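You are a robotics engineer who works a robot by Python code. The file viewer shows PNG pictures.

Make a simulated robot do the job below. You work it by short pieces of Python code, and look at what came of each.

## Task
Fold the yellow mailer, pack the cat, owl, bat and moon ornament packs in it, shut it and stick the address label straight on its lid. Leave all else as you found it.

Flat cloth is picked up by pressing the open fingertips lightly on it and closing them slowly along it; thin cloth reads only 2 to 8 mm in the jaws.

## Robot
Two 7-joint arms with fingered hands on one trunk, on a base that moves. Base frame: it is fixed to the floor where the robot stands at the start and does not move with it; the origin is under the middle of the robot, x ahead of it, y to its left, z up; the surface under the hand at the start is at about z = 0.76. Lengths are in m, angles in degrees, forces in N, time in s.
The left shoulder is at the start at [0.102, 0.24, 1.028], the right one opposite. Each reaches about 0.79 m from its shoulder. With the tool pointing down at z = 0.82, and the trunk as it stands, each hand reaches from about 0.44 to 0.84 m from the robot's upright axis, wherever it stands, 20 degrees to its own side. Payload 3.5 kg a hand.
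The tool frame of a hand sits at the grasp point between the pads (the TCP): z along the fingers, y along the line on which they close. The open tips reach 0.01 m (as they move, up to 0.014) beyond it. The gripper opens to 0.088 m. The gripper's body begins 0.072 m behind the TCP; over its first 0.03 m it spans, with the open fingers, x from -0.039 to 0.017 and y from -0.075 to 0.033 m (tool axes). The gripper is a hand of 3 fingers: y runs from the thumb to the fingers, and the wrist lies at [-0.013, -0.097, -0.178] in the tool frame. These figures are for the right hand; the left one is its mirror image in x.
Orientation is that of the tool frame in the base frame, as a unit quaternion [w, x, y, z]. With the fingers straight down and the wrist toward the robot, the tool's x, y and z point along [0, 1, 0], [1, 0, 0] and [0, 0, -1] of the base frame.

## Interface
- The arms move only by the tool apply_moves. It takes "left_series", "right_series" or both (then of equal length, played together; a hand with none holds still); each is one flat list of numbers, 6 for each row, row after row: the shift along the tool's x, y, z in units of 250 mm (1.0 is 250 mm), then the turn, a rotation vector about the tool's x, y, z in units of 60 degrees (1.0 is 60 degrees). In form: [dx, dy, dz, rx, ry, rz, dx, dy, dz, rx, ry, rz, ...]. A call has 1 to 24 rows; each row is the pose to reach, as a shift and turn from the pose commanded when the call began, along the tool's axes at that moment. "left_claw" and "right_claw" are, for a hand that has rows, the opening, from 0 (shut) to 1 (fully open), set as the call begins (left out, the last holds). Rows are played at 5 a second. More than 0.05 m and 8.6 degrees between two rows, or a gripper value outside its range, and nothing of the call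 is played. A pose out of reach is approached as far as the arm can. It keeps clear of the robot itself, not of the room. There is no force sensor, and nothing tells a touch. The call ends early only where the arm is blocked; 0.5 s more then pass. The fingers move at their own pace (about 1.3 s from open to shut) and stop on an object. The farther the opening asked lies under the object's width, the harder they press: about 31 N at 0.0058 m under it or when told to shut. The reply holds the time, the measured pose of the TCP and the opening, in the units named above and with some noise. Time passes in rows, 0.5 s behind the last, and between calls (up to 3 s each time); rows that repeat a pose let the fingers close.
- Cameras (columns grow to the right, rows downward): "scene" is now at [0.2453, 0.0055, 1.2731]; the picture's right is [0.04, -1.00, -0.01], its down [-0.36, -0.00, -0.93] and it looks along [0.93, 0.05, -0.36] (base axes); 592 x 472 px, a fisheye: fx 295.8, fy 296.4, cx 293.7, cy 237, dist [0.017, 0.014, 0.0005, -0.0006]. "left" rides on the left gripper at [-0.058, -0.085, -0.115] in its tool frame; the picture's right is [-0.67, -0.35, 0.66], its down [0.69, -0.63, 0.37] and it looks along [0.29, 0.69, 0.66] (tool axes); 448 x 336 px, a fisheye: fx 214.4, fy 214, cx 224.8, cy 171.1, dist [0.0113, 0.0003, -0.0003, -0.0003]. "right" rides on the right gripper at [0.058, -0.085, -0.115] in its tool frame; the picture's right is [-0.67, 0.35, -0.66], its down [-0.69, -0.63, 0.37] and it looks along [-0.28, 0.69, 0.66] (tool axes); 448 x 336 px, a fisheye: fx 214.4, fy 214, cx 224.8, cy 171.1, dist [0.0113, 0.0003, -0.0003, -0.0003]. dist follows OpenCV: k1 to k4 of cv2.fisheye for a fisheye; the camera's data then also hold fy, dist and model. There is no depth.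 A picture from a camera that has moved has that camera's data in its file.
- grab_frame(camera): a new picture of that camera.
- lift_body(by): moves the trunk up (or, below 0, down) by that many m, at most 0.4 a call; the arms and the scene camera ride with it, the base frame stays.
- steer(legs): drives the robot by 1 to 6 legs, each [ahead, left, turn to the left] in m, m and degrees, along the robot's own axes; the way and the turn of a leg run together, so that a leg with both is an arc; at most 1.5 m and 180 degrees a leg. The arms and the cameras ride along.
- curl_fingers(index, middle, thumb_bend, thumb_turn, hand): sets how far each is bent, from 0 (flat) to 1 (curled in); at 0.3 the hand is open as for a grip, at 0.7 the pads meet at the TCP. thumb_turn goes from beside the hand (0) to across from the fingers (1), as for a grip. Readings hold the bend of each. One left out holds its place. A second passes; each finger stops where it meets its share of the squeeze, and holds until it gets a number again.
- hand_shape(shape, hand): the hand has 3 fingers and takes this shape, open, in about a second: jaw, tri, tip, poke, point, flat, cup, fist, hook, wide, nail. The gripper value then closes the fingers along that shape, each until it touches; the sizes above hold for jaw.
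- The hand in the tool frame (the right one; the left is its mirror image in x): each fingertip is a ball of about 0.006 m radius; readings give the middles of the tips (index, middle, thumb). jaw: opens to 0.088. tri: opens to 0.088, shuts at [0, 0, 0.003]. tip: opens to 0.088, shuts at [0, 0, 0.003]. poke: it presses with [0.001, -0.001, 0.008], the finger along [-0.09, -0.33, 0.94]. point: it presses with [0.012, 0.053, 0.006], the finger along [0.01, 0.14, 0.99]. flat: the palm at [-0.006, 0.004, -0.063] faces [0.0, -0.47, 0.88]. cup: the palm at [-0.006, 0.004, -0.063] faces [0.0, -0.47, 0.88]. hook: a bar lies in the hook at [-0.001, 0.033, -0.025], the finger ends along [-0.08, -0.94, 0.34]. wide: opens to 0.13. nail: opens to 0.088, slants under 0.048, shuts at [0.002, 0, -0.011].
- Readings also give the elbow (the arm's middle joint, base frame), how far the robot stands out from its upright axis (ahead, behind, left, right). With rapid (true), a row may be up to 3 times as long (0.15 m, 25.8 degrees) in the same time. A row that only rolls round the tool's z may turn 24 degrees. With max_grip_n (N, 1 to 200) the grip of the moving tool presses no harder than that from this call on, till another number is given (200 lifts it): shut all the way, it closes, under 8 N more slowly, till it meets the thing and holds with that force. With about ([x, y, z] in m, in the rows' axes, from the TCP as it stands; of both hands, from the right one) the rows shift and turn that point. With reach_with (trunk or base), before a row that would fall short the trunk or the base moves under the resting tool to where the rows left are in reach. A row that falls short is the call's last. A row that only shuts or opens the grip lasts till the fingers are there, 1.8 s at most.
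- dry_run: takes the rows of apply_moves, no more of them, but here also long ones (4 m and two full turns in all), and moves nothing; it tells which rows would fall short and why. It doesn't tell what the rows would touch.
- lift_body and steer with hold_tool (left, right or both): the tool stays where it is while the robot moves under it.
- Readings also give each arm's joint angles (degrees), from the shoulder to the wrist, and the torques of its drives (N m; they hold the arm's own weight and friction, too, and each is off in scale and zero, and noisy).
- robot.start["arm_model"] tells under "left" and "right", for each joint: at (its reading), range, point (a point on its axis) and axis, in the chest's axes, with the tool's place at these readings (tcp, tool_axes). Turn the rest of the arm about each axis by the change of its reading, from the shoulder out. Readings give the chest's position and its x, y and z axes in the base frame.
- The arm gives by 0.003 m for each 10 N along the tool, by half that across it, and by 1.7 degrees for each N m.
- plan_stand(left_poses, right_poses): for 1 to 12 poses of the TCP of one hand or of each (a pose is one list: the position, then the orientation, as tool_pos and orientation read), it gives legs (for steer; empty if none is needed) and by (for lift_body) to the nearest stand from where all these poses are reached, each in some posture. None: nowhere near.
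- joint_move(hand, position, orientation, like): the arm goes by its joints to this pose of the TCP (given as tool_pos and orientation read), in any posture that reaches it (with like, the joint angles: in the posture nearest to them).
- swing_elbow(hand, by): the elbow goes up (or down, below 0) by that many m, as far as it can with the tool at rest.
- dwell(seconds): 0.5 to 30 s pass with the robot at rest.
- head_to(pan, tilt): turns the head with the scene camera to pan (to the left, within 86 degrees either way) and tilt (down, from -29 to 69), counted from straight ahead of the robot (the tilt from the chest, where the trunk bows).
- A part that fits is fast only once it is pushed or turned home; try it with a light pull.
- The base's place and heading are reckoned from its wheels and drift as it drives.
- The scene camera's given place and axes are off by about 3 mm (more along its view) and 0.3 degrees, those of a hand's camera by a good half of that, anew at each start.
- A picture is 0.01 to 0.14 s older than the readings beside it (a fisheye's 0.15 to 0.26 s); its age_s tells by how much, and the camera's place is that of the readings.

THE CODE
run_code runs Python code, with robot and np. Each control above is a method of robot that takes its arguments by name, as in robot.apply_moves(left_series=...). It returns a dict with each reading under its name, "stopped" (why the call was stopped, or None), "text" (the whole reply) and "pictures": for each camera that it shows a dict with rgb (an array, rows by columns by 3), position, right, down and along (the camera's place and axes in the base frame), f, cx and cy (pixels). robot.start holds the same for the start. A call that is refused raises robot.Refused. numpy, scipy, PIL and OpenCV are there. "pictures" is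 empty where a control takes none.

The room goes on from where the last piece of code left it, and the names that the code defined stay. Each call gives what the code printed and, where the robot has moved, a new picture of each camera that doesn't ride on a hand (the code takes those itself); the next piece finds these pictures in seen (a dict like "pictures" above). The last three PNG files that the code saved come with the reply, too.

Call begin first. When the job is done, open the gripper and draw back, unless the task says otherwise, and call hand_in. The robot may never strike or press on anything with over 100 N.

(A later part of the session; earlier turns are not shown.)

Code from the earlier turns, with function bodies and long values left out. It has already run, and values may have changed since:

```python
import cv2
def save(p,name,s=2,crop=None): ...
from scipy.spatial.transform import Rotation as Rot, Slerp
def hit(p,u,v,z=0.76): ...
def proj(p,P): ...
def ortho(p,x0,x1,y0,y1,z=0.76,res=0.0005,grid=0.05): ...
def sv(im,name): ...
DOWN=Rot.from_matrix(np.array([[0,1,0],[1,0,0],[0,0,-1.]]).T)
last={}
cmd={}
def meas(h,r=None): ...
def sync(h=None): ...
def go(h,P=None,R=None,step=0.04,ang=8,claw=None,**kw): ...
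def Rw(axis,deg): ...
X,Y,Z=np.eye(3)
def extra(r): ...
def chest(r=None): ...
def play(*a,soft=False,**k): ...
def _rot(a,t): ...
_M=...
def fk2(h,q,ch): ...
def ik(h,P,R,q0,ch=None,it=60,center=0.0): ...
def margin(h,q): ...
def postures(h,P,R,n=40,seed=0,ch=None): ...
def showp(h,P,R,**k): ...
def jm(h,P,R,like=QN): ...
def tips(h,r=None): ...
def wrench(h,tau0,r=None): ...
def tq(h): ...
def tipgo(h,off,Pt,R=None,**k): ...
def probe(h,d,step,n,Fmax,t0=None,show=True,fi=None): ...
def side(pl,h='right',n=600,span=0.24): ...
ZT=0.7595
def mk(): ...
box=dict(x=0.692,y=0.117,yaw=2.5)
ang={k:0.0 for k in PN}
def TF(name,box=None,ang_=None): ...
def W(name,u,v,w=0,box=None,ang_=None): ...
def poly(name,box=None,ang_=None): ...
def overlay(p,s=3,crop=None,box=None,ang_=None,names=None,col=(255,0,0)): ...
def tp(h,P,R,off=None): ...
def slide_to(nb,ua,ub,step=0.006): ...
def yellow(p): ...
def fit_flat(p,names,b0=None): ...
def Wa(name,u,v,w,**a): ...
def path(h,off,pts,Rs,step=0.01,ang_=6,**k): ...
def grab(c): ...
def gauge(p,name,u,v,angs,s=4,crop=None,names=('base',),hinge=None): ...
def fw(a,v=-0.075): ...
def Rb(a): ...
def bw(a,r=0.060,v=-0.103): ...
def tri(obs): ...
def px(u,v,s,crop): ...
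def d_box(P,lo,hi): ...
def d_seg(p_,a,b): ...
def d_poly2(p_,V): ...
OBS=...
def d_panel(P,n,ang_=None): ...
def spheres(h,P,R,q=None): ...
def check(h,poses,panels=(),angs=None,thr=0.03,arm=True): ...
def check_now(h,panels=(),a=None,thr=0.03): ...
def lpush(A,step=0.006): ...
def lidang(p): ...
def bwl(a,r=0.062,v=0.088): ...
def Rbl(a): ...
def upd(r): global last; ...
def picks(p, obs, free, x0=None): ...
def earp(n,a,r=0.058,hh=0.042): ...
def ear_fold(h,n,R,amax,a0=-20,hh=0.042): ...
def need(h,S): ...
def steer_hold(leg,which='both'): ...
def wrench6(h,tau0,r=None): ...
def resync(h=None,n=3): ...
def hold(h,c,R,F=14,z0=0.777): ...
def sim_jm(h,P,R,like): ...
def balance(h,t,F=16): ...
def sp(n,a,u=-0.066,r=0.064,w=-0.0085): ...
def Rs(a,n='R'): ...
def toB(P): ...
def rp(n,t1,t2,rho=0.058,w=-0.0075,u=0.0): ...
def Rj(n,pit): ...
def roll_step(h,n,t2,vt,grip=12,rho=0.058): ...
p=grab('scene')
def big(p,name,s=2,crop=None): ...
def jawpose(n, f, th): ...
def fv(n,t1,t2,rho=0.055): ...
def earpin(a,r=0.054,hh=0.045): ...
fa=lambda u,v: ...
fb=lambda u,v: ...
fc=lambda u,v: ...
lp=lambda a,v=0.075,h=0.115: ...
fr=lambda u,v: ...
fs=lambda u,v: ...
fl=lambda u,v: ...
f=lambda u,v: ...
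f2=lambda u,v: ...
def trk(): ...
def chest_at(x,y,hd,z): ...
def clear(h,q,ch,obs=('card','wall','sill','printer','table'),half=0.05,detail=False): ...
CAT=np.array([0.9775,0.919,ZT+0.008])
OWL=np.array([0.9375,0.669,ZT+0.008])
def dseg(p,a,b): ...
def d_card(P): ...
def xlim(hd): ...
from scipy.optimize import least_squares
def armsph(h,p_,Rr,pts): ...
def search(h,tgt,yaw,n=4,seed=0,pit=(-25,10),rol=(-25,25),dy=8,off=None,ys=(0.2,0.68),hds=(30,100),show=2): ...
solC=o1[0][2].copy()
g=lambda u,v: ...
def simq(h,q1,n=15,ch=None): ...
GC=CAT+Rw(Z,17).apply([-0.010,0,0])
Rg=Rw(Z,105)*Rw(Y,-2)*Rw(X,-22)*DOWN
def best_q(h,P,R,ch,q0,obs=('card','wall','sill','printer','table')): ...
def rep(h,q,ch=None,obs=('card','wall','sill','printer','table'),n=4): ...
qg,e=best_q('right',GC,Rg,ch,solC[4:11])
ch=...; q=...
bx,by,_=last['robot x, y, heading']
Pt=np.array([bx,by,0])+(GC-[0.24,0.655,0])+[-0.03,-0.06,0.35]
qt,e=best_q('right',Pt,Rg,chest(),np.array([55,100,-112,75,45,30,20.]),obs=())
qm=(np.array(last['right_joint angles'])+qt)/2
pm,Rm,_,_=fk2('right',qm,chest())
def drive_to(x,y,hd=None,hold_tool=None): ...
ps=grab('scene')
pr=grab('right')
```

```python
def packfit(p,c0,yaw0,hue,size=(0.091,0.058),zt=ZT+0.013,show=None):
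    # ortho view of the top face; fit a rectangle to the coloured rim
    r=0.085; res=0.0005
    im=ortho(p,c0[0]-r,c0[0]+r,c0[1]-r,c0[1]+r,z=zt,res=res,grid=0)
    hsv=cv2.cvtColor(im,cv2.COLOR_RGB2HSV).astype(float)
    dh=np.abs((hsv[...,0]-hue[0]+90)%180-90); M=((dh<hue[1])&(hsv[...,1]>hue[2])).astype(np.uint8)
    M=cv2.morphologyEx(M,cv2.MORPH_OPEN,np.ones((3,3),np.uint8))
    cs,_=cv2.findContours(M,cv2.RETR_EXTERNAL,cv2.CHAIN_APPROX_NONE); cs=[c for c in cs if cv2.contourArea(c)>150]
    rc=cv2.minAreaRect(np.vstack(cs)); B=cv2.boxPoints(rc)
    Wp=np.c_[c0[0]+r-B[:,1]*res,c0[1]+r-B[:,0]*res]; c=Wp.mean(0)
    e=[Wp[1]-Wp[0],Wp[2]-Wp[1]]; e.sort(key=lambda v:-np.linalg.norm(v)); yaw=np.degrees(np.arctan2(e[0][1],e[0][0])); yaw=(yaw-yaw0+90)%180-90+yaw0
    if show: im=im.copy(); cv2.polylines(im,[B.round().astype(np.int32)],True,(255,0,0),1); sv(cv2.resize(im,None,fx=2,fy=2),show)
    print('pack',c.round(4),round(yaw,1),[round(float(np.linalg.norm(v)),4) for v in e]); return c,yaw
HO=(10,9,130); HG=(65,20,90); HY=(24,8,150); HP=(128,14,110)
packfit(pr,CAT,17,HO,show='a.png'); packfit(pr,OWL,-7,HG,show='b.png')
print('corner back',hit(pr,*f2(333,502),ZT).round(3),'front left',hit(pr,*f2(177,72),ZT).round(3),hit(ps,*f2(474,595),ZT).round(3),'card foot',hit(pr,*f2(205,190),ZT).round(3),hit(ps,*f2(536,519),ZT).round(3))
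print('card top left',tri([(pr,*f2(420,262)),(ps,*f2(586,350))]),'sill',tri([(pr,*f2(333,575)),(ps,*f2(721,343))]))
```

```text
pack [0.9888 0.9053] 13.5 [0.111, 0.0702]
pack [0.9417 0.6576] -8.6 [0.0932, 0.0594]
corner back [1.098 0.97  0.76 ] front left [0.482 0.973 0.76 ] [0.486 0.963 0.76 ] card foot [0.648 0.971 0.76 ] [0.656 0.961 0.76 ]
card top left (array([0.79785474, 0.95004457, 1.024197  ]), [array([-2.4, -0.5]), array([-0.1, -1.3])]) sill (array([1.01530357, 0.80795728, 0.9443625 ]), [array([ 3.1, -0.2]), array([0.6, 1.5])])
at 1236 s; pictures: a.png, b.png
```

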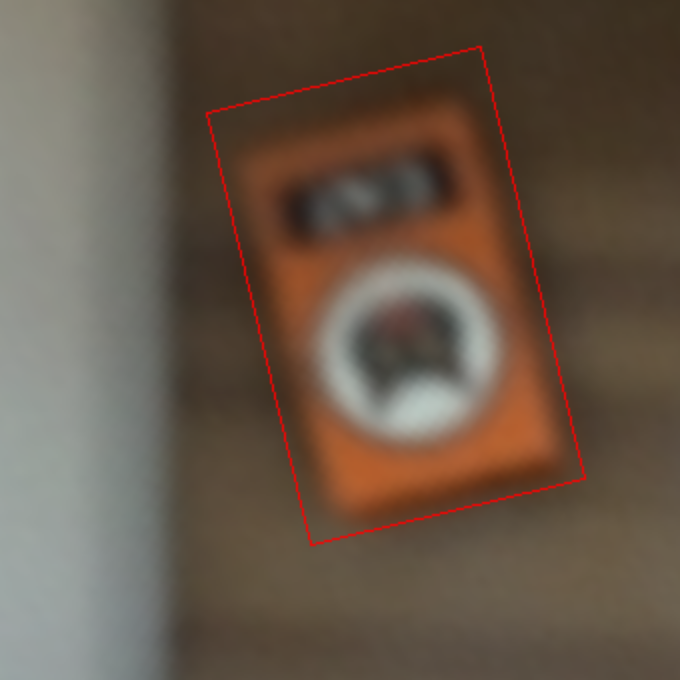

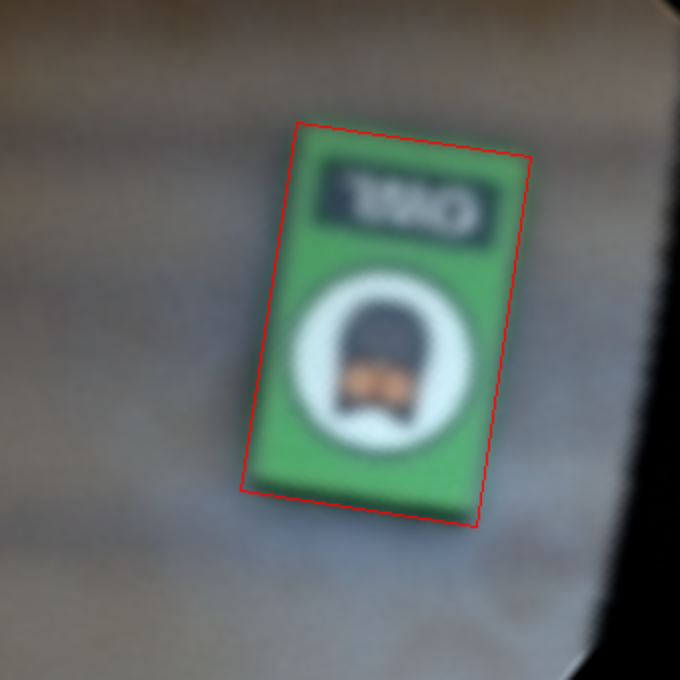

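```python
OBS0=dict(OBS); OFF=np.array([0.007,-0.012,0.])
for k in OBS0: OBS[k]=(lambda f:(lambda P:f(np.asarray(P)-OFF)))(OBS0[k])
drive_to(0.20,0.635); drive_to(0.24,0.64)
pr=grab('right'); rep('right',last['right_joint angles']); print(meas('right')[0],last['stands out'])
HO=(9,7,150)
packfit(pr,CAT,17,HO,show='a.png'); packfit(pr,OWL,-7,HG); save(pr,'b.png',2)
```

```text
base [0.1998, 0.6381, 86.1] None {}
base [0.2375, 0.6394, 86.1] None {}
[40.0, 123.0, -96.0, 94.0, 20.0, 26.0, 39.0] elb [0.76 0.58 1.48] [(95, 'palm3', 'wall'), (121, 'palm2', 'wall'), (148, 'flange', 'wall'), (152, 'palm1', 'wall')]
[0.9405 0.8443 1.1165] [0.317, 0.262, 0.491, 0.718]
pack [0.9892 0.9029] 14.8 [0.0977, 0.0647]
pack [0.9822 0.6749] -38.9 [0.031, 0.0156]
at 1242 s; pictures: scene, a.png, b.png
```

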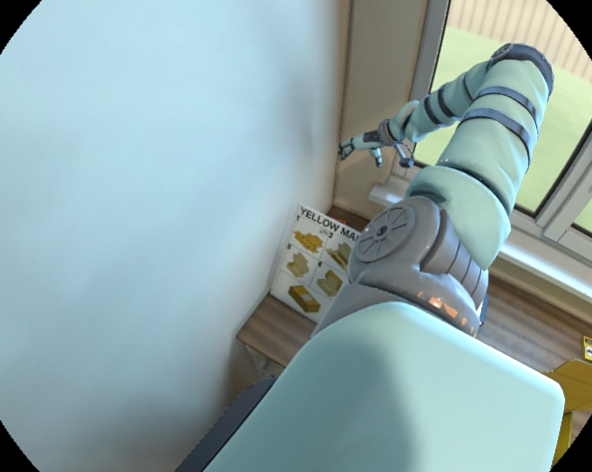

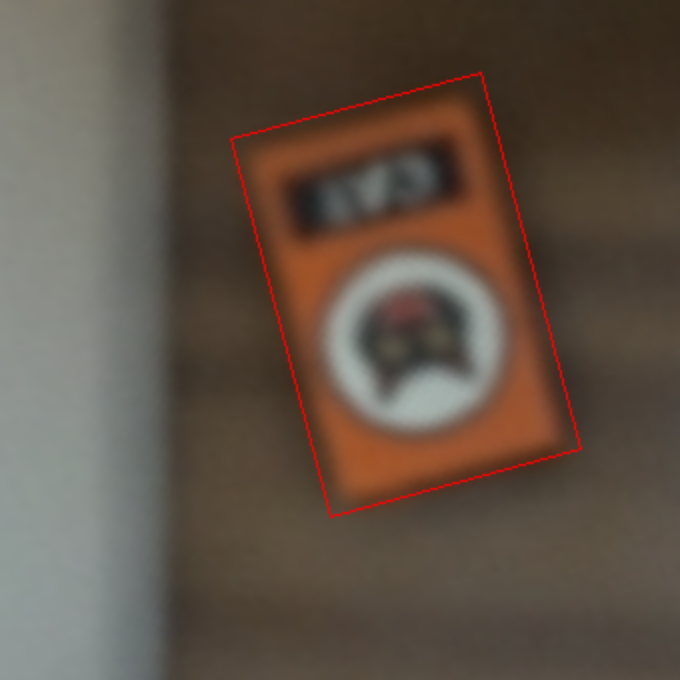

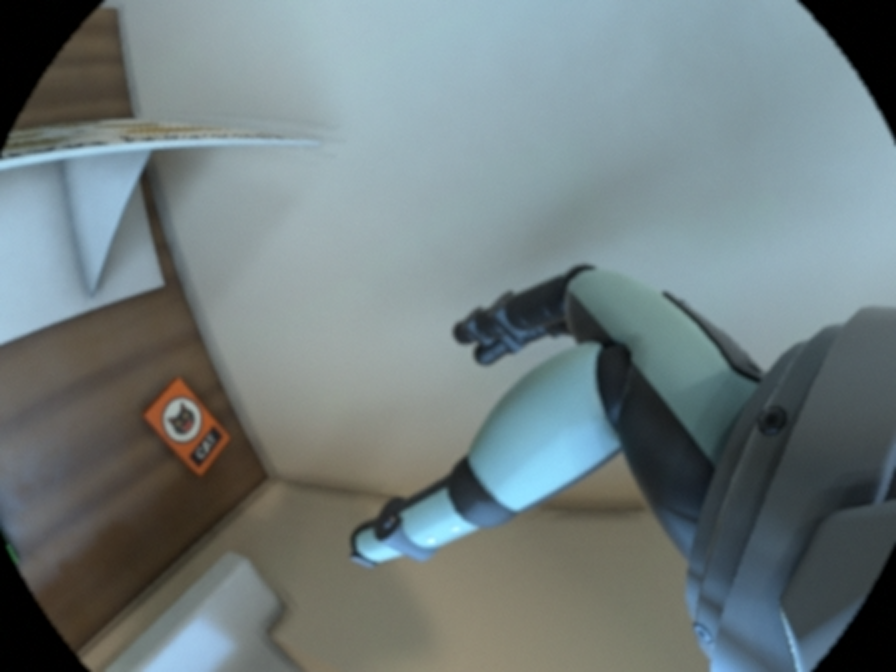

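```python
OFF[:]=[0.011,-0.015,0]
Rg=Rw(Z,104)*Rw(Y,-2)*Rw(X,-22)*DOWN
for P in ([0.96,0.86,1.06],[0.972,0.87,1.01],[0.975,0.875,0.975]):
    go('right',P,Rg,step=0.02,claw=0.76,max_grip_n=200,verbose=False); rep('right',last['right_joint angles'])
print(last['chest position'],last['right_fingertips'])
```

```text
[43.0, 112.0, -103.0, 85.0, 34.0, 25.0, 27.0] elb [0.77 0.62 1.44] [(74, 'palm3', 'wall'), (100, 'palm2', 'wall'), (127, 'cam', 'card'), (127, 'flange', 'wall')]
[39.0, 102.0, -104.0, 75.0, 43.0, 30.0, 18.0] elb [0.78 0.65 1.39] [(66, 'palm3', 'wall'), (92, 'palm2', 'wall'), (101, 'cam', 'card'), (113, 'link7', 'wall')]
[35.0, 96.0, -103.0, 68.0, 47.0, 32.0, 14.0] elb [0.78 0.66 1.36] [(60, 'palm3', 'wall'), (86, 'palm2', 'wall'), (86, 'cam', 'card'), (111, 'link7', 'wall')]
[0.2394, 0.6074, 1.349] [[0.0048, 0.0387, 0.003], [-0.009, 0.0388, 0.003], [0.0001, -0.0397, 0.0028]]
at 1248 s; pictures: scene
```

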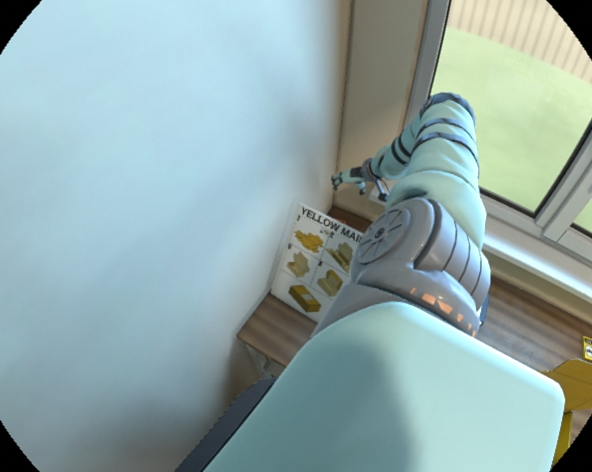

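```python
for by in (-0.075,-0.065):
    r=upd(robot.lift_body(by=by)); print(r['stopped'],extra(r),meas('right')[0].round(4),last['chest position']); rep('right',last['right_joint angles'])
resync('right'); sync('left')
pr=grab('right'); ps=grab('scene'); save(pr,'a.png',2); save(ps,'b.png',4,(260,90,460,290))
packfit(pr,[0.989,0.903],15,HO,show='c.png')
```

```text
None {} [0.9719 0.8754 0.9042] [0.2401, 0.6167, 1.274]
[11.0, 97.0, -72.0, 70.0, 35.0, 28.0, 23.0] elb [0.79 0.64 1.28] [(59, 'palm3', 'wall'), (85, 'palm2', 'wall'), (85, 'cam', 'card'), (95, 'wrist', 'card')]
None {} [0.9699 0.8743 0.8378] [0.2424, 0.6306, 1.2074]
[-6.0, 97.0, -50.0, 71.0, 30.0, 27.0, 26.0] elb [0.79 0.64 1.21] [(60, 'palm3', 'wall'), (61, 'fore0.45', 'card'), (64, 'fore0.30', 'card'), (71, 'fore0.60', 'card')]
pack [0.9878 0.9006] 14.3 [0.0989, 0.066]
at 1255 s; pictures: scene, a.png, b.png, c.png
```

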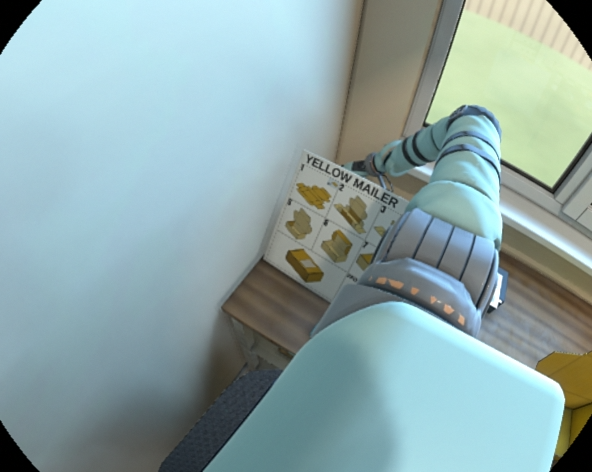

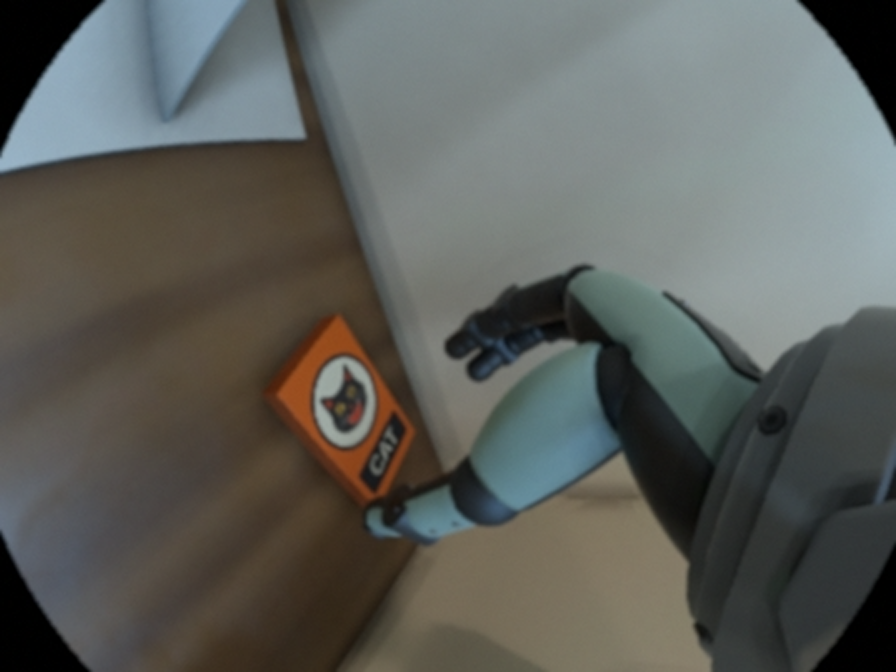

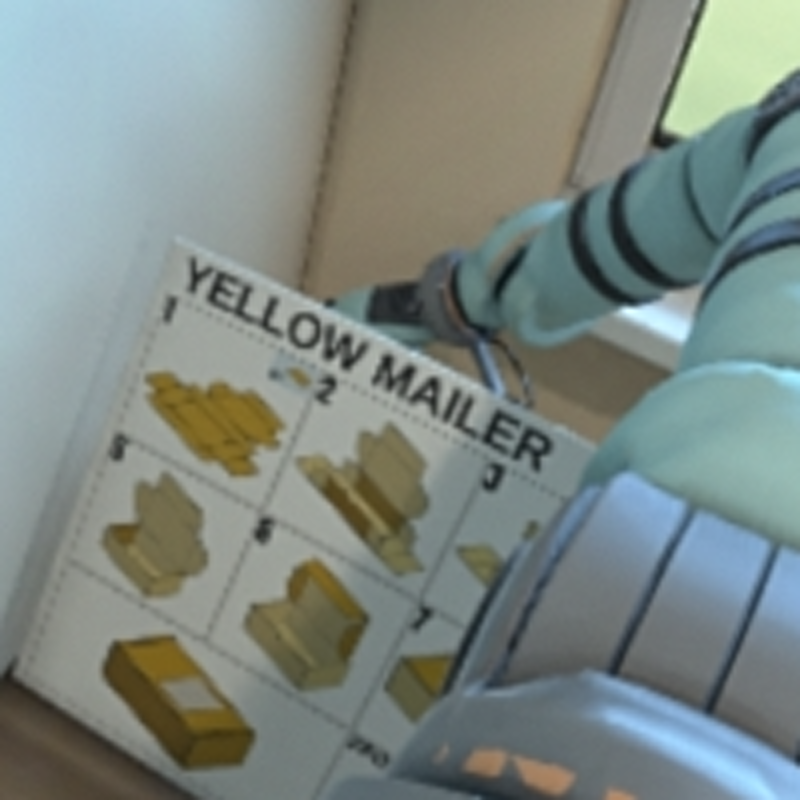

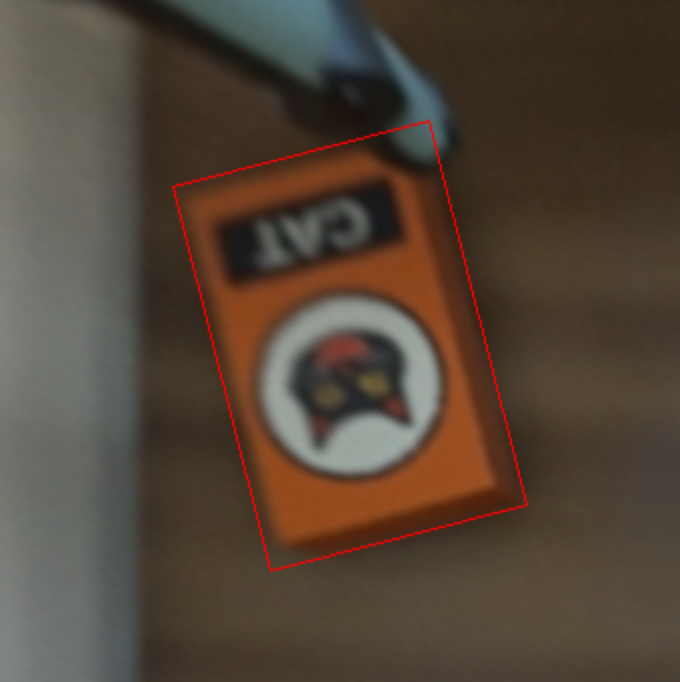

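```python
pr_1=pr
Rg=Rw(Z,105)*Rw(Y,-1)*Rw(X,-19)*DOWN
go('right',[0.984,0.895,0.815],Rg,step=0.01,verbose=False); rep('right',last['right_joint angles'])
pr=grab('right'); save(pr_1,'a.png',6,(115,140,225,270)); save(pr,'b.png',6,(115,140,245,290))
```

```text
[10.0, 90.0, -63.0, 58.0, 12.0, 33.0, 40.0] elb [0.79 0.66 1.18] [(38, 'palm3', 'wall'), (43, 'wrist', 'sill'), (47, 'link7', 'sill'), (49, 'flange', 'sill')]
at 1259 s; pictures: scene, a.png, b.png
```

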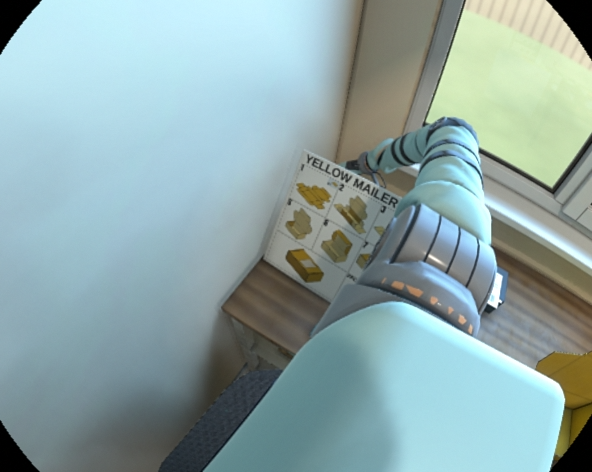

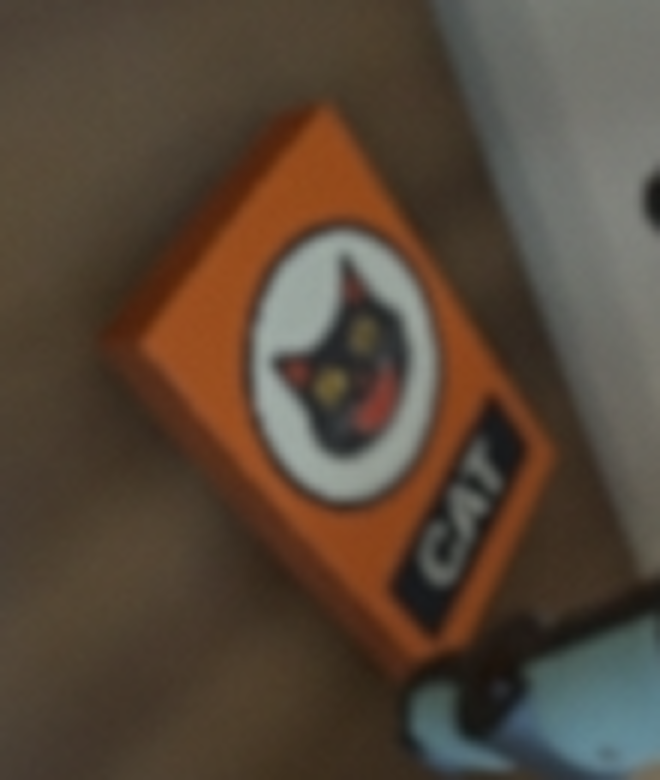

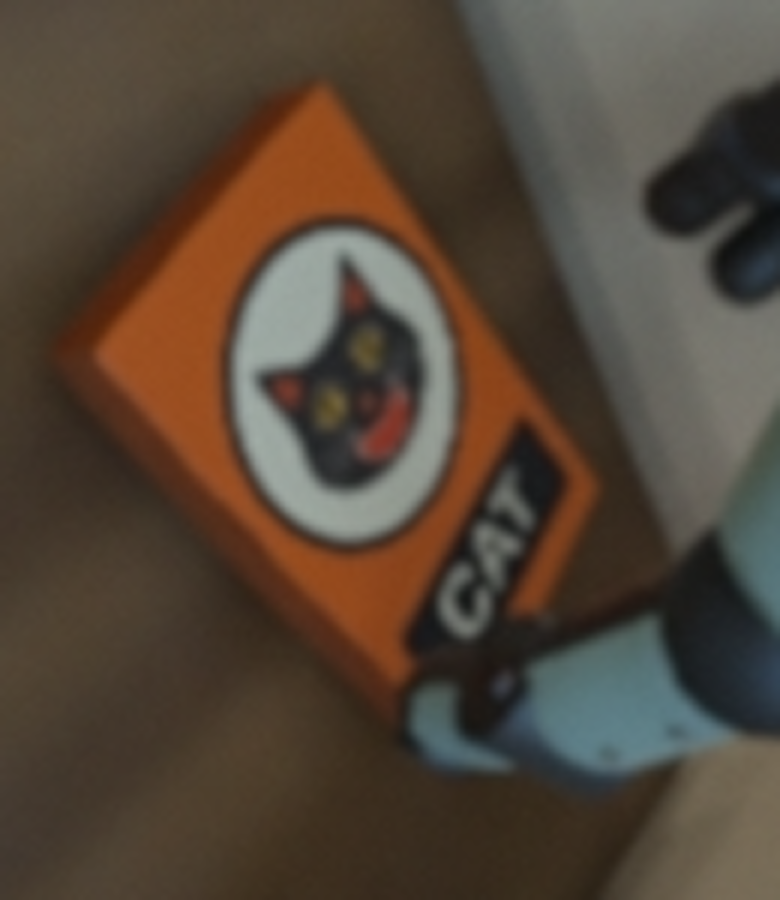

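```python
g=lambda u,v: px(u,v,6,(115,140))
for p_,top,bot in ((pr_1,(137,347),(99,343)),(pr,(95,358),(52,355))):
    B=hit(p_,*g(*bot),ZT); zs=np.arange(0.003,0.02,0.0002); d=[np.linalg.norm(hit(p_,*g(*top),ZT+z)[:2]-B[:2]) for z in zs]; print(B.round(4),'t',zs[np.argmin(d)].round(4),round(min(d),4))
tk=0.0095
Cn=[hit(pr,*g(*q),ZT+tk) for q in ((95,358),(325,82),(600,490))]; print(np.round(Cn,4),np.linalg.norm(Cn[1]-Cn[0]),np.linalg.norm(Cn[2]-Cn[1]))
cc=(Cn[0]+Cn[2])/2; print(cc,np.degrees(np.arctan2(*(Cn[2]-Cn[1])[1::-1])))
print('table edge',hit(pr,*g(560,290),ZT).round(4), tips('right').round(4))
```

```text
[0.9536 0.8667 0.7595] t 0.0094 0.0007
[0.9523 0.8652 0.7595] t 0.0102 0.0008
[[0.9532 0.8652 0.769 ]
 [0.9382 0.92   0.769 ]
 [1.0261 0.9433 0.769 ]] 0.05689417696007665 0.09095009235295903
[0.98965578 0.90423475 0.769     ] 14.814133175079304
table edge [0.9959 0.9658 0.7595] [[0.97   0.9316 0.8128]
 [0.9826 0.9349 0.8173]
 [0.9942 0.8569 0.8129]]
at 1259 s; pictures: none, as the robot has not moved
```

```python
GC=np.array([0.9885,0.9037,0.0])
go('right',[GC[0],GC[1],0.815],Rg,step=0.01,verbose=False)
r=upd(robot.lift_body(by=-0.028)); resync('right'); sync('left'); rep('right',last['right_joint angles'])
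go('right',[GC[0],GC[1],0.782],Rg,step=0.01); rep('right',last['right_joint angles'],n=5)
pr=grab('right'); save(pr,'a.png',4,(100,120,320,310)); ps=grab('scene'); save(ps,'b.png',4,(260,90,460,290)); print(tips('right').round(4))
```

```text
[7.0, 88.0, -54.0, 55.0, 3.0, 34.0, 45.0] elb [0.79 0.67 1.14] [(25, 'wrist', 'sill'), (28, 'palm3', 'wall'), (31, 'fore0.60', 'card'), (34, 'link7', 'sill')]
right at [0.988  0.9023 0.7818] err mm [-0.5 -1.4 -0.2] ang [-0.2 -0.1 -0.1] gap 0.0665
[7.0, 87.0, -55.0, 54.0, 2.0, 34.0, 45.0] elb [0.78 0.67 1.14] [(22, 'wrist', 'sill'), (27, 'fore0.60', 'card'), (29, 'palm3', 'wall'), (30, 'fore0.80', 'card'), (34, 'link7', 'sill')]
[[0.9746 0.9388 0.7779]
 [0.9872 0.9422 0.7824]
 [0.999  0.8642 0.7786]]
at 1267 s; pictures: scene, a.png, b.png
```

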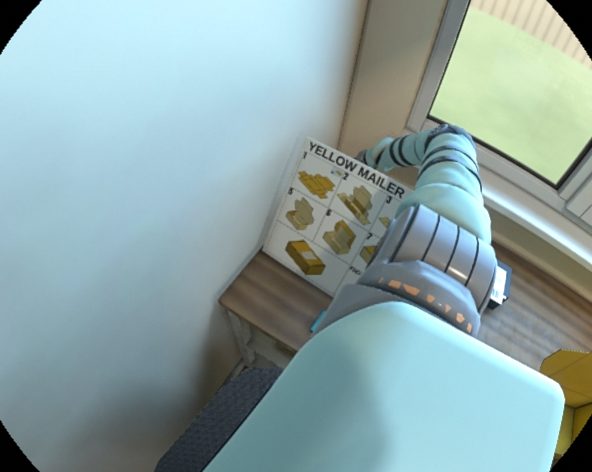

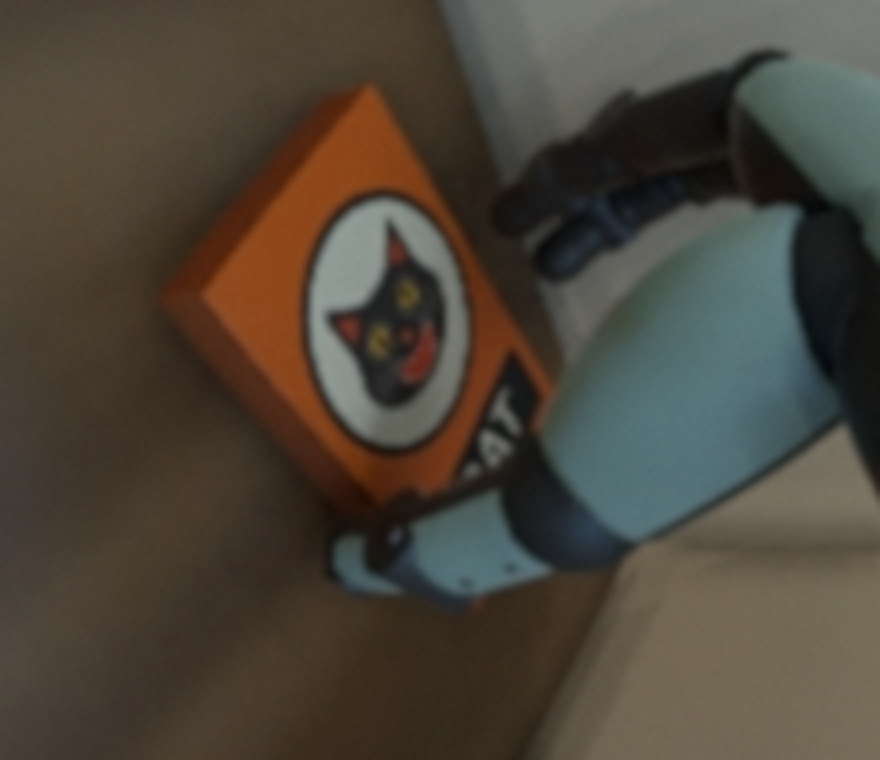

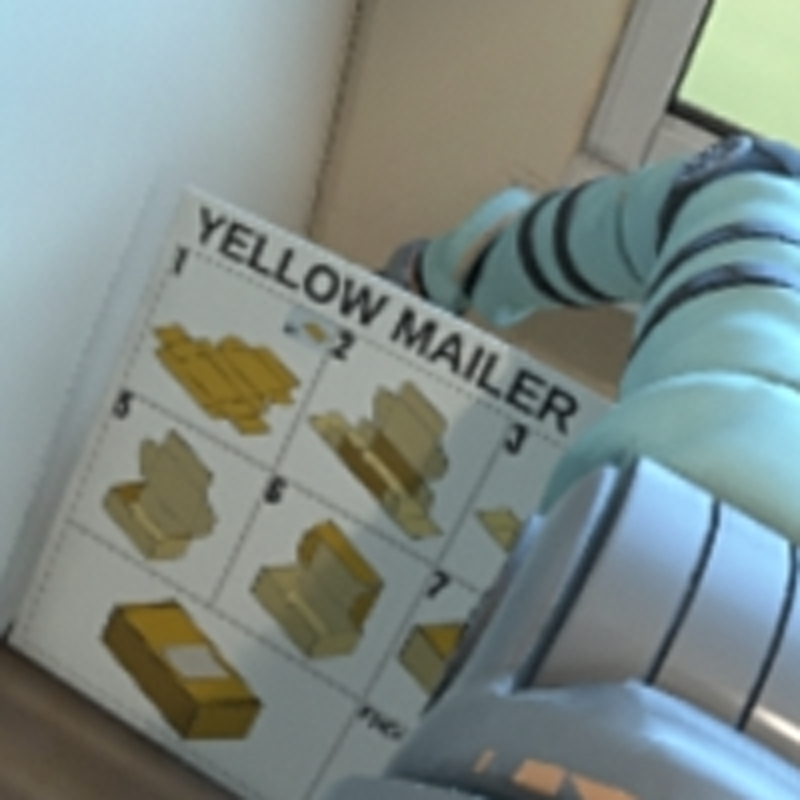

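```python
go('right',[GC[0],GC[1]+0.001,0.774],Rg,step=0.005,verbose=False); t=tq('right')
probe('right',-Z,0.0015,6,3.5,t,fi=0); rep('right',last['right_joint angles'])
print(tips('right').round(4))
play(R=[cmd['right']]*3,rc=0.5,max_grip_n=14); print(last['right_finger_gap'],tips('right').round(4))
pr0=grab('right')
go('right',cmd['right'][0]+[0,-0.002,0.008],step=0.003,verbose=False); go('right',cmd['right'][0]+[-0.004,-0.01,0.018],step=0.006,verbose=False); print(last['right_finger_gap'])
pr=grab('right'); save(pr0,'a.png',4,(100,120,320,310)); save(pr,'b.png',4,(100,120,320,310))
```

```text
cmd [0.9885 0.9047 0.7725] meas [0.9863 0.9042 0.7722] F [-1.6 -1.7  2.4] [0.9729 0.9407 0.7684]
cmd [0.9885 0.9047 0.771 ] meas [0.9889 0.9039 0.7702] F [-0.7 -1.1  1.5] [0.9755 0.9404 0.7664]
cmd [0.9885 0.9047 0.7695] meas [0.9882 0.9025 0.7697] F [-2.  -1.6  5.3] [0.9749 0.9399 0.766 ]
[8.0, 84.0, -55.0, 51.0, 1.0, 35.0, 45.0] elb [0.78 0.67 1.12] [(16, 'wrist', 'sill'), (20, 'fore0.80', 'card'), (23, 'fore0.60', 'card'), (29, 'palm3', 'wall')]
[[0.9749 0.9399 0.766 ]
 [0.9874 0.9424 0.7704]
 [0.9991 0.8644 0.7664]]
right at [0.9882 0.9042 0.7712] err mm [-0.3 -0.5  1.7] ang [ 0.1 -0.1 -0.1] gap 0.0499
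0.0499 [[0.9764 0.9343 0.767 ]
 [0.9903 0.9377 0.7721]
 [0.9966 0.8743 0.7675]]
0.0501
at 1275 s; pictures: scene, a.png, b.png
```

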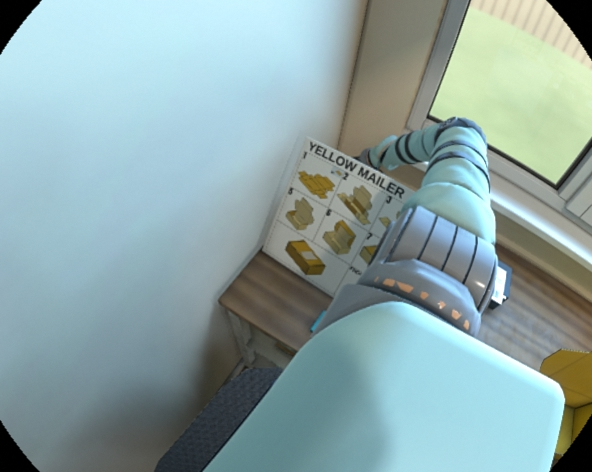

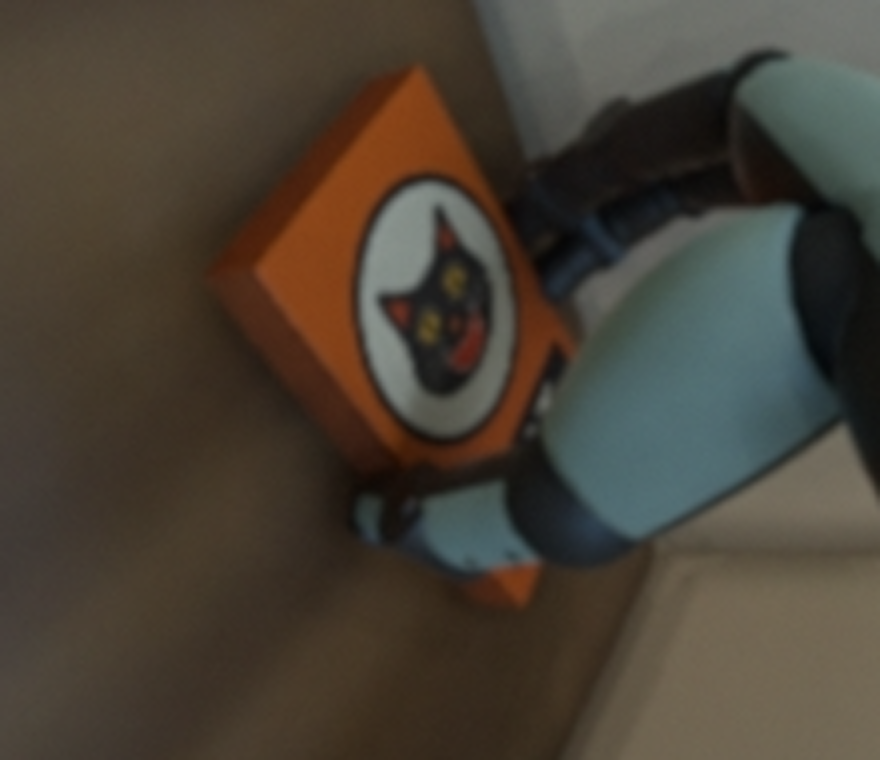

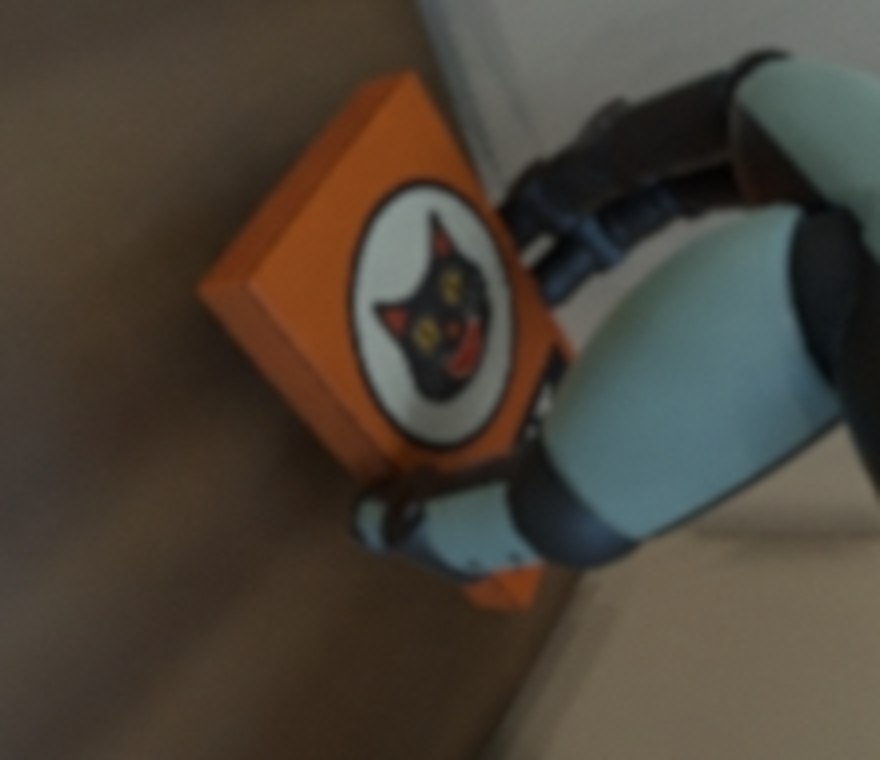

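```python
r=upd(robot.lift_body(by=0.17)); print(r['stopped'],r['chest position'],r['trunk travel left (down, up)']); sync('right'); sync('left')
print(meas('right')[0], last['right_finger_gap']); rep('right',last['right_joint angles'])
p=grab('right'); save(p,'r',2)
```

```text
None [0.2406, 0.6083, 1.3514] [-0.426, 0.029]
[0.9844 0.8917 0.9635] 0.0482
[8.0, 86.0, -56.0, 54.0, -7.0, 33.0, 54.0] elb [0.78 0.64 1.31] [(40, 'palm3', 'wall'), (65, 'palm2', 'wall'), (88, 'link7', 'wall'), (91, 'flange', 'wall')]
Traceback (most recent call last):
  File "code201", line 3, in <module>
    p=grab('right'); save(p,'r',2)
                     ~~~~^^^^^^^^^
  File "code1", line 10, in save
    Image.fromarray(im).save(name)
    ~~~~~~~~~~~~~~~~~~~~~~~~^^^^^^
ValueError: unknown file extension:
at 1280 s; pictures: scene
```

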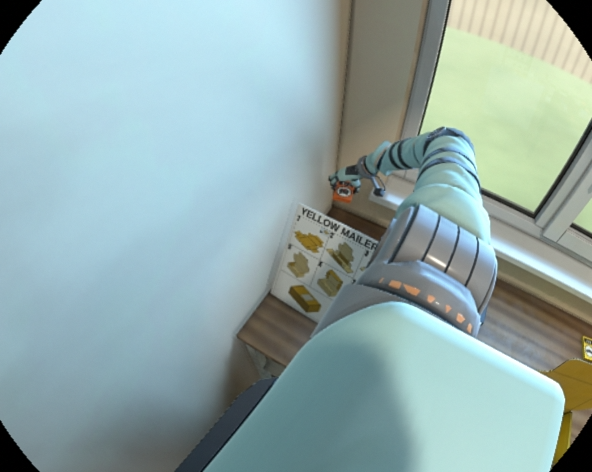

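```python
R0=cmd['right'][1]
for P in ([0.975,0.875,1.02],[0.96,0.86,1.08],[0.94,0.83,1.13]):
    go('right',P,R0,step=0.02); rep('right',last['right_joint angles']); print(last['right_finger_gap'])
p=grab('right'); save(p,'r.png',2)
```

```text
right at [0.9755 0.8756 1.0213] err mm [0.5 0.6 1.3] ang [ 0.  0. -0.] gap 0.0477
[-3.0, 99.0, -50.0, 69.0, 3.0, 30.0, 52.0] elb [0.79 0.62 1.37] [(57, 'palm3', 'wall'), (82, 'palm2', 'wall'), (98, 'link7', 'wall'), (108, 'flange', 'wall')]
0.0477
right at [0.9591 0.8599 1.0816] err mm [-0.9 -0.1  1.6] ang [-0.  0. -0.] gap 0.0477
[-14.0, 114.0, -48.0, 81.0, 26.0, 32.0, 38.0] elb [0.77 0.62 1.45] [(73, 'palm3', 'wall'), (98, 'palm2', 'wall'), (124, 'flange', 'wall'), (129, 'palm1', 'wall')]
0.0477
right at [0.94   0.8302 1.1312] err mm [0.  0.2 1.2] ang [-0.  0. -0.] gap 0.0477
[-10.0, 127.0, -61.0, 91.0, 42.0, 40.0, 24.0] elb [0.74 0.63 1.51] [(101, 'palm3', 'wall'), (127, 'palm2', 'wall'), (153, 'flange', 'wall'), (157, 'palm1', 'wall')]
0.0477
at 1286 s; pictures: scene, r.png
```

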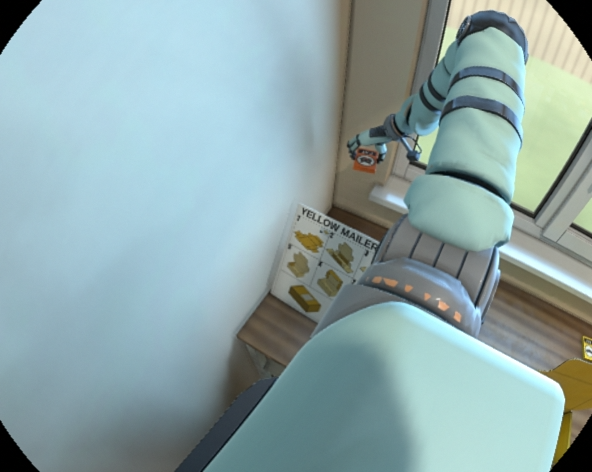

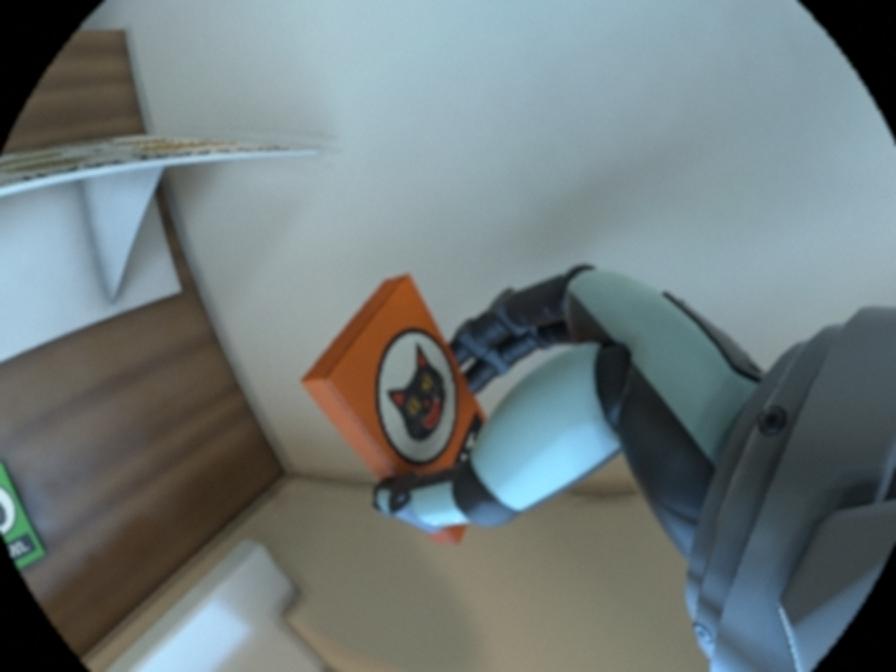

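```python
save(p,'r.png',6,(135,120,265,285))
ps=grab('scene'); save(ps,'s.png',10,(335,125,415,190))
print(tips('right'))
```

```text
[[0.92866096 0.85953236 1.12773318]
 [0.94134513 0.86335783 1.13228594]
 [0.94960027 0.799291   1.12748136]]
at 1288 s; pictures: r.png, s.png
```

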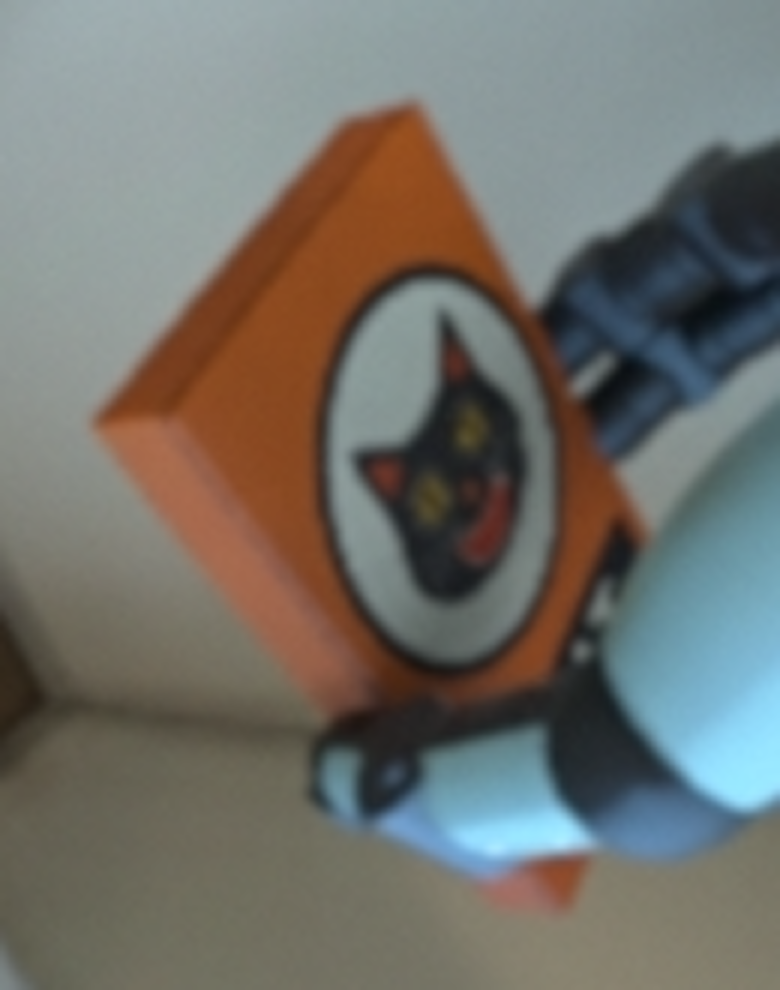

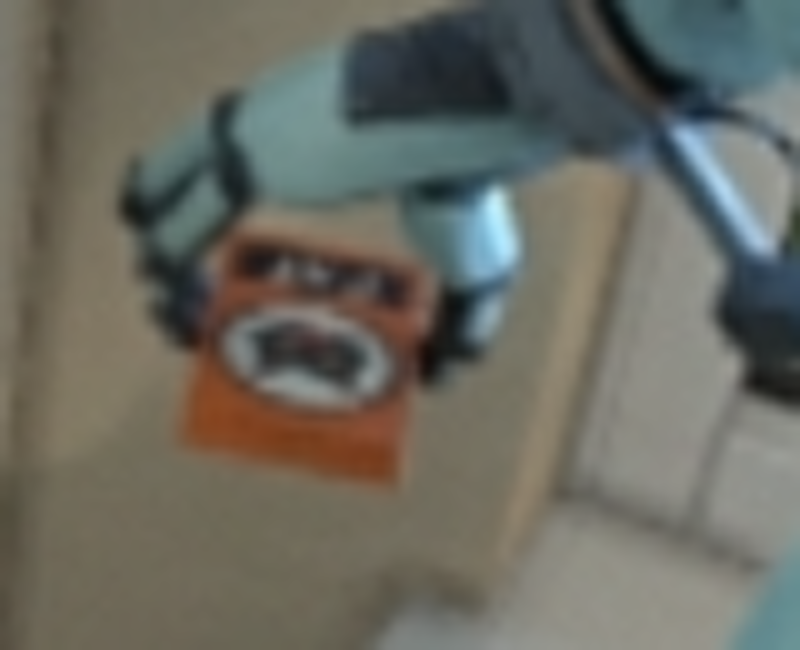

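```python
def packpose(h,obs,size=(0.091,0.057,0.010)):
    # obs: (pic,(sa,sb,sc),pixel); pack frame in the tool frame: a=tool x, b=tool y, c=-tool z (top)
    P,R=meas(h); s=np.array(size)/2*[1,1,-1]
    def pts(x,sg): return P+R.apply(x[:3]+Rot.from_rotvec(x[3:6]).apply(np.array(sg)*s))
    def res(x): return np.concatenate([proj(p_,pts(x,sg))-np.array(uv) for p_,sg,uv in obs])
    r=least_squares(res,np.zeros(6)); x=r.x
    Rp=Rot.from_rotvec(x[3:]); print('centre in tool',x[:3].round(4),'rot',np.degrees(x[3:]).round(1),'res',np.abs(r.fun).max().round(1),'normal(world)',(R*Rp).apply([0,0,-1]).round(3),'long',(R*Rp).apply([1,0,0]).round(3))
    return x[:3],Rp
c=(135,120,265,285); c2=(335,125,415,190)
print(meas('right')[1].as_matrix().round(2))
obs=[(p,(1,-1,1),px(168,420,6,c)),(p,(1,-1,-1),px(95,425,6,c)),(p,(1,1,1),px(417,100,6,c)),(p,(1,1,-1),px(345,120,6,c)),(p,(-1,-1,1),px(570,912,6,c)),(p,(-1,-1,-1),px(495,910,6,c))]
pc,pR=packpose('right',obs)
obs+= [(ps,(1,-1,-1),px(398,488,10,c2)),(ps,(1,1,-1),px(180,445,10,c2)),(ps,(-1,1,1),px(232,232,10,c2))]
pc2,pR2=packpose('right',obs)
```

```text
[[-0.92 -0.26  0.31]
 [-0.24  0.97  0.1 ]
 [-0.32  0.02 -0.95]]
centre in tool [0.0006 0.0039 0.0074] rot [ 2.1 19.8 -0.1] res 1.0 normal(world) [0.009 0.022 1.   ] long [-0.967 -0.254  0.014]
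centre in tool [0.0011 0.0028 0.0063] rot [ 2.6 20.4 -0.3] res 2.0 normal(world) [0.017 0.034 0.999] long [-0.966 -0.256  0.025]
at 1288 s; pictures: none, as the robot has not moved
```

```python
print(box,ang); print(_M['right']['lo'],_M['right']['hi'])
Rp=Rw(Z,95)*Rw(Y,-1)*Rw(X,-8)*DOWN
q0=np.array(last['right_joint angles'])
for bx,by,cz in [(-0.03,-0.15,1.15),(-0.03,-0.25,1.15),(0.05,-0.25,1.15),(0.05,-0.3,1.1),(0.12,-0.35,1.1)]:
    ch=chest_at(bx,by,86,cz); print(bx,by,cz)
    for P in ([0.615,0.10,0.772],[0.615,0.03,0.772],[0.60,0.1,0.93]):
        q,e=best_q('right',np.array(P),Rp,ch,np.array([8,84,-55,51,1,35,45.])); print('  ',round(e,3),end=' '); rep('right',q,ch,n=1)
```

```text
{'x': 0.5945, 'y': 0.0727, 'yaw': 7.1223} {'base': 0.0, 'front': 86.5173, 'back': 84.5256, 'lid': -3.2256, 'tuck': 0.0, 'feL': 90, 'beL': 90, 'outL': 89.0752, 'stL': 90, 'inL': 92, 'dfL': 0.0, 'feR': 90, 'beR': 90, 'outR': 89.7039, 'stR': 90, 'inR': 92, 'dfR': 0.0}
[ -66.  -23. -147.    2. -164. -164. -172.] [170. 147. 147. 144. 164. 164. 172.]
-0.03 -0.15 1.15
   0.0 [-13.0, 103.0, -42.0, 89.0, 45.0, 18.0, 32.0] elb [ 0.51 -0.13  1.19] [(64, 'palm3', 'table')]
   0.0 [-6.0, 108.0, -65.0, 93.0, 63.0, 35.0, 8.0] elb [ 0.51 -0.12  1.21] [(64, 'palm3', 'table')]
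   0.0 [21.0, 131.0, -74.0, 106.0, 32.0, 25.0, 52.0] elb [ 0.46 -0.13  1.32] [(222, 'palm3', 'table')]
-0.03 -0.25 1.15
   0.0 [30.0, 95.0, -72.0, 79.0, -3.0, 12.0, 84.0] elb [ 0.51 -0.18  1.15] [(64, 'palm3', 'table')]
   0.0 [-5.0, 100.0, -44.0, 86.0, 25.0, 14.0, 53.0] elb [ 0.52 -0.22  1.17] [(64, 'palm3', 'table')]
   0.0 [-2.0, 122.0, -38.0, 94.0, -4.0, 19.0, 97.0] elb [ 0.48 -0.19  1.29] [(222, 'palm3', 'table')]
0.05 -0.25 1.15
   0.0 [20.0, 98.0, -60.0, 98.0, 28.0, -7.0, 63.0] elb [ 0.6  -0.19  1.16] [(64, 'palm3', 'table')]
   0.0 [-30.0, 96.0, -13.0, 104.0, 17.0, -7.0, 66.0] elb [ 0.59 -0.26  1.17] [(64, 'palm3', 'table')]
   0.0 [-1.0, 130.0, -37.0, 112.0, 28.0, 3.0, 79.0] elb [ 0.54 -0.19  1.32] [(222, 'palm3', 'table')]
0.05 -0.3 1.1
   0.0 [44.0, 103.0, -76.0, 100.0, 66.0, -10.0, 30.0] elb [ 0.59 -0.21  1.15] [(64, 'palm3', 'table')]
   0.0 [23.0, 112.0, -65.0, 109.0, -41.0, -7.0, 137.0] elb [ 0.58 -0.23  1.18] [(64, 'palm3', 'table')]
   0.0 [0.0, 137.0, -32.0, 108.0, 3.0, 11.0, 108.0] elb [ 0.52 -0.2   1.29] [(222, 'palm3', 'table')]
0.12 -0.35 1.1
   0.0 [53.0, 96.0, -76.0, 105.0, 52.0, -26.0, 55.0] elb [ 0.66 -0.22  1.12] [(64, 'palm3', 'table')]
   0.0 [19.0, 104.0, -48.0, 115.0, 35.0, -23.0, 69.0] elb [ 0.66 -0.27  1.14] [(64, 'palm3', 'table')]
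   0.025 [-14.0, 142.0, -12.0, 110.0, -43.0, 5.0, 167.0] elb [ 0.57 -0.21  1.3 ] [(223, 'palm3', 'table')]
at 1288 s; pictures: none, as the robot has not moved
```

```python
drive_to(-0.03,0.62); print(meas('right')[0],last['right_finger_gap'])
drive_to(-0.03,0.2); print(meas('right')[0],last['right_finger_gap'])
p=grab('right'); save(p,'r.png',2)
upd(robot.head_to(pan=-86,tilt=45))
```

```text
base [-0.0228, 0.6153, 86.4] None {}
[0.6755 0.8161 1.1281] 0.0477
base [-0.0314, 0.2004, 86.4] None {}
[0.6639 0.3976 1.1315] 0.0477
at 1298 s; pictures: scene, r.png
```

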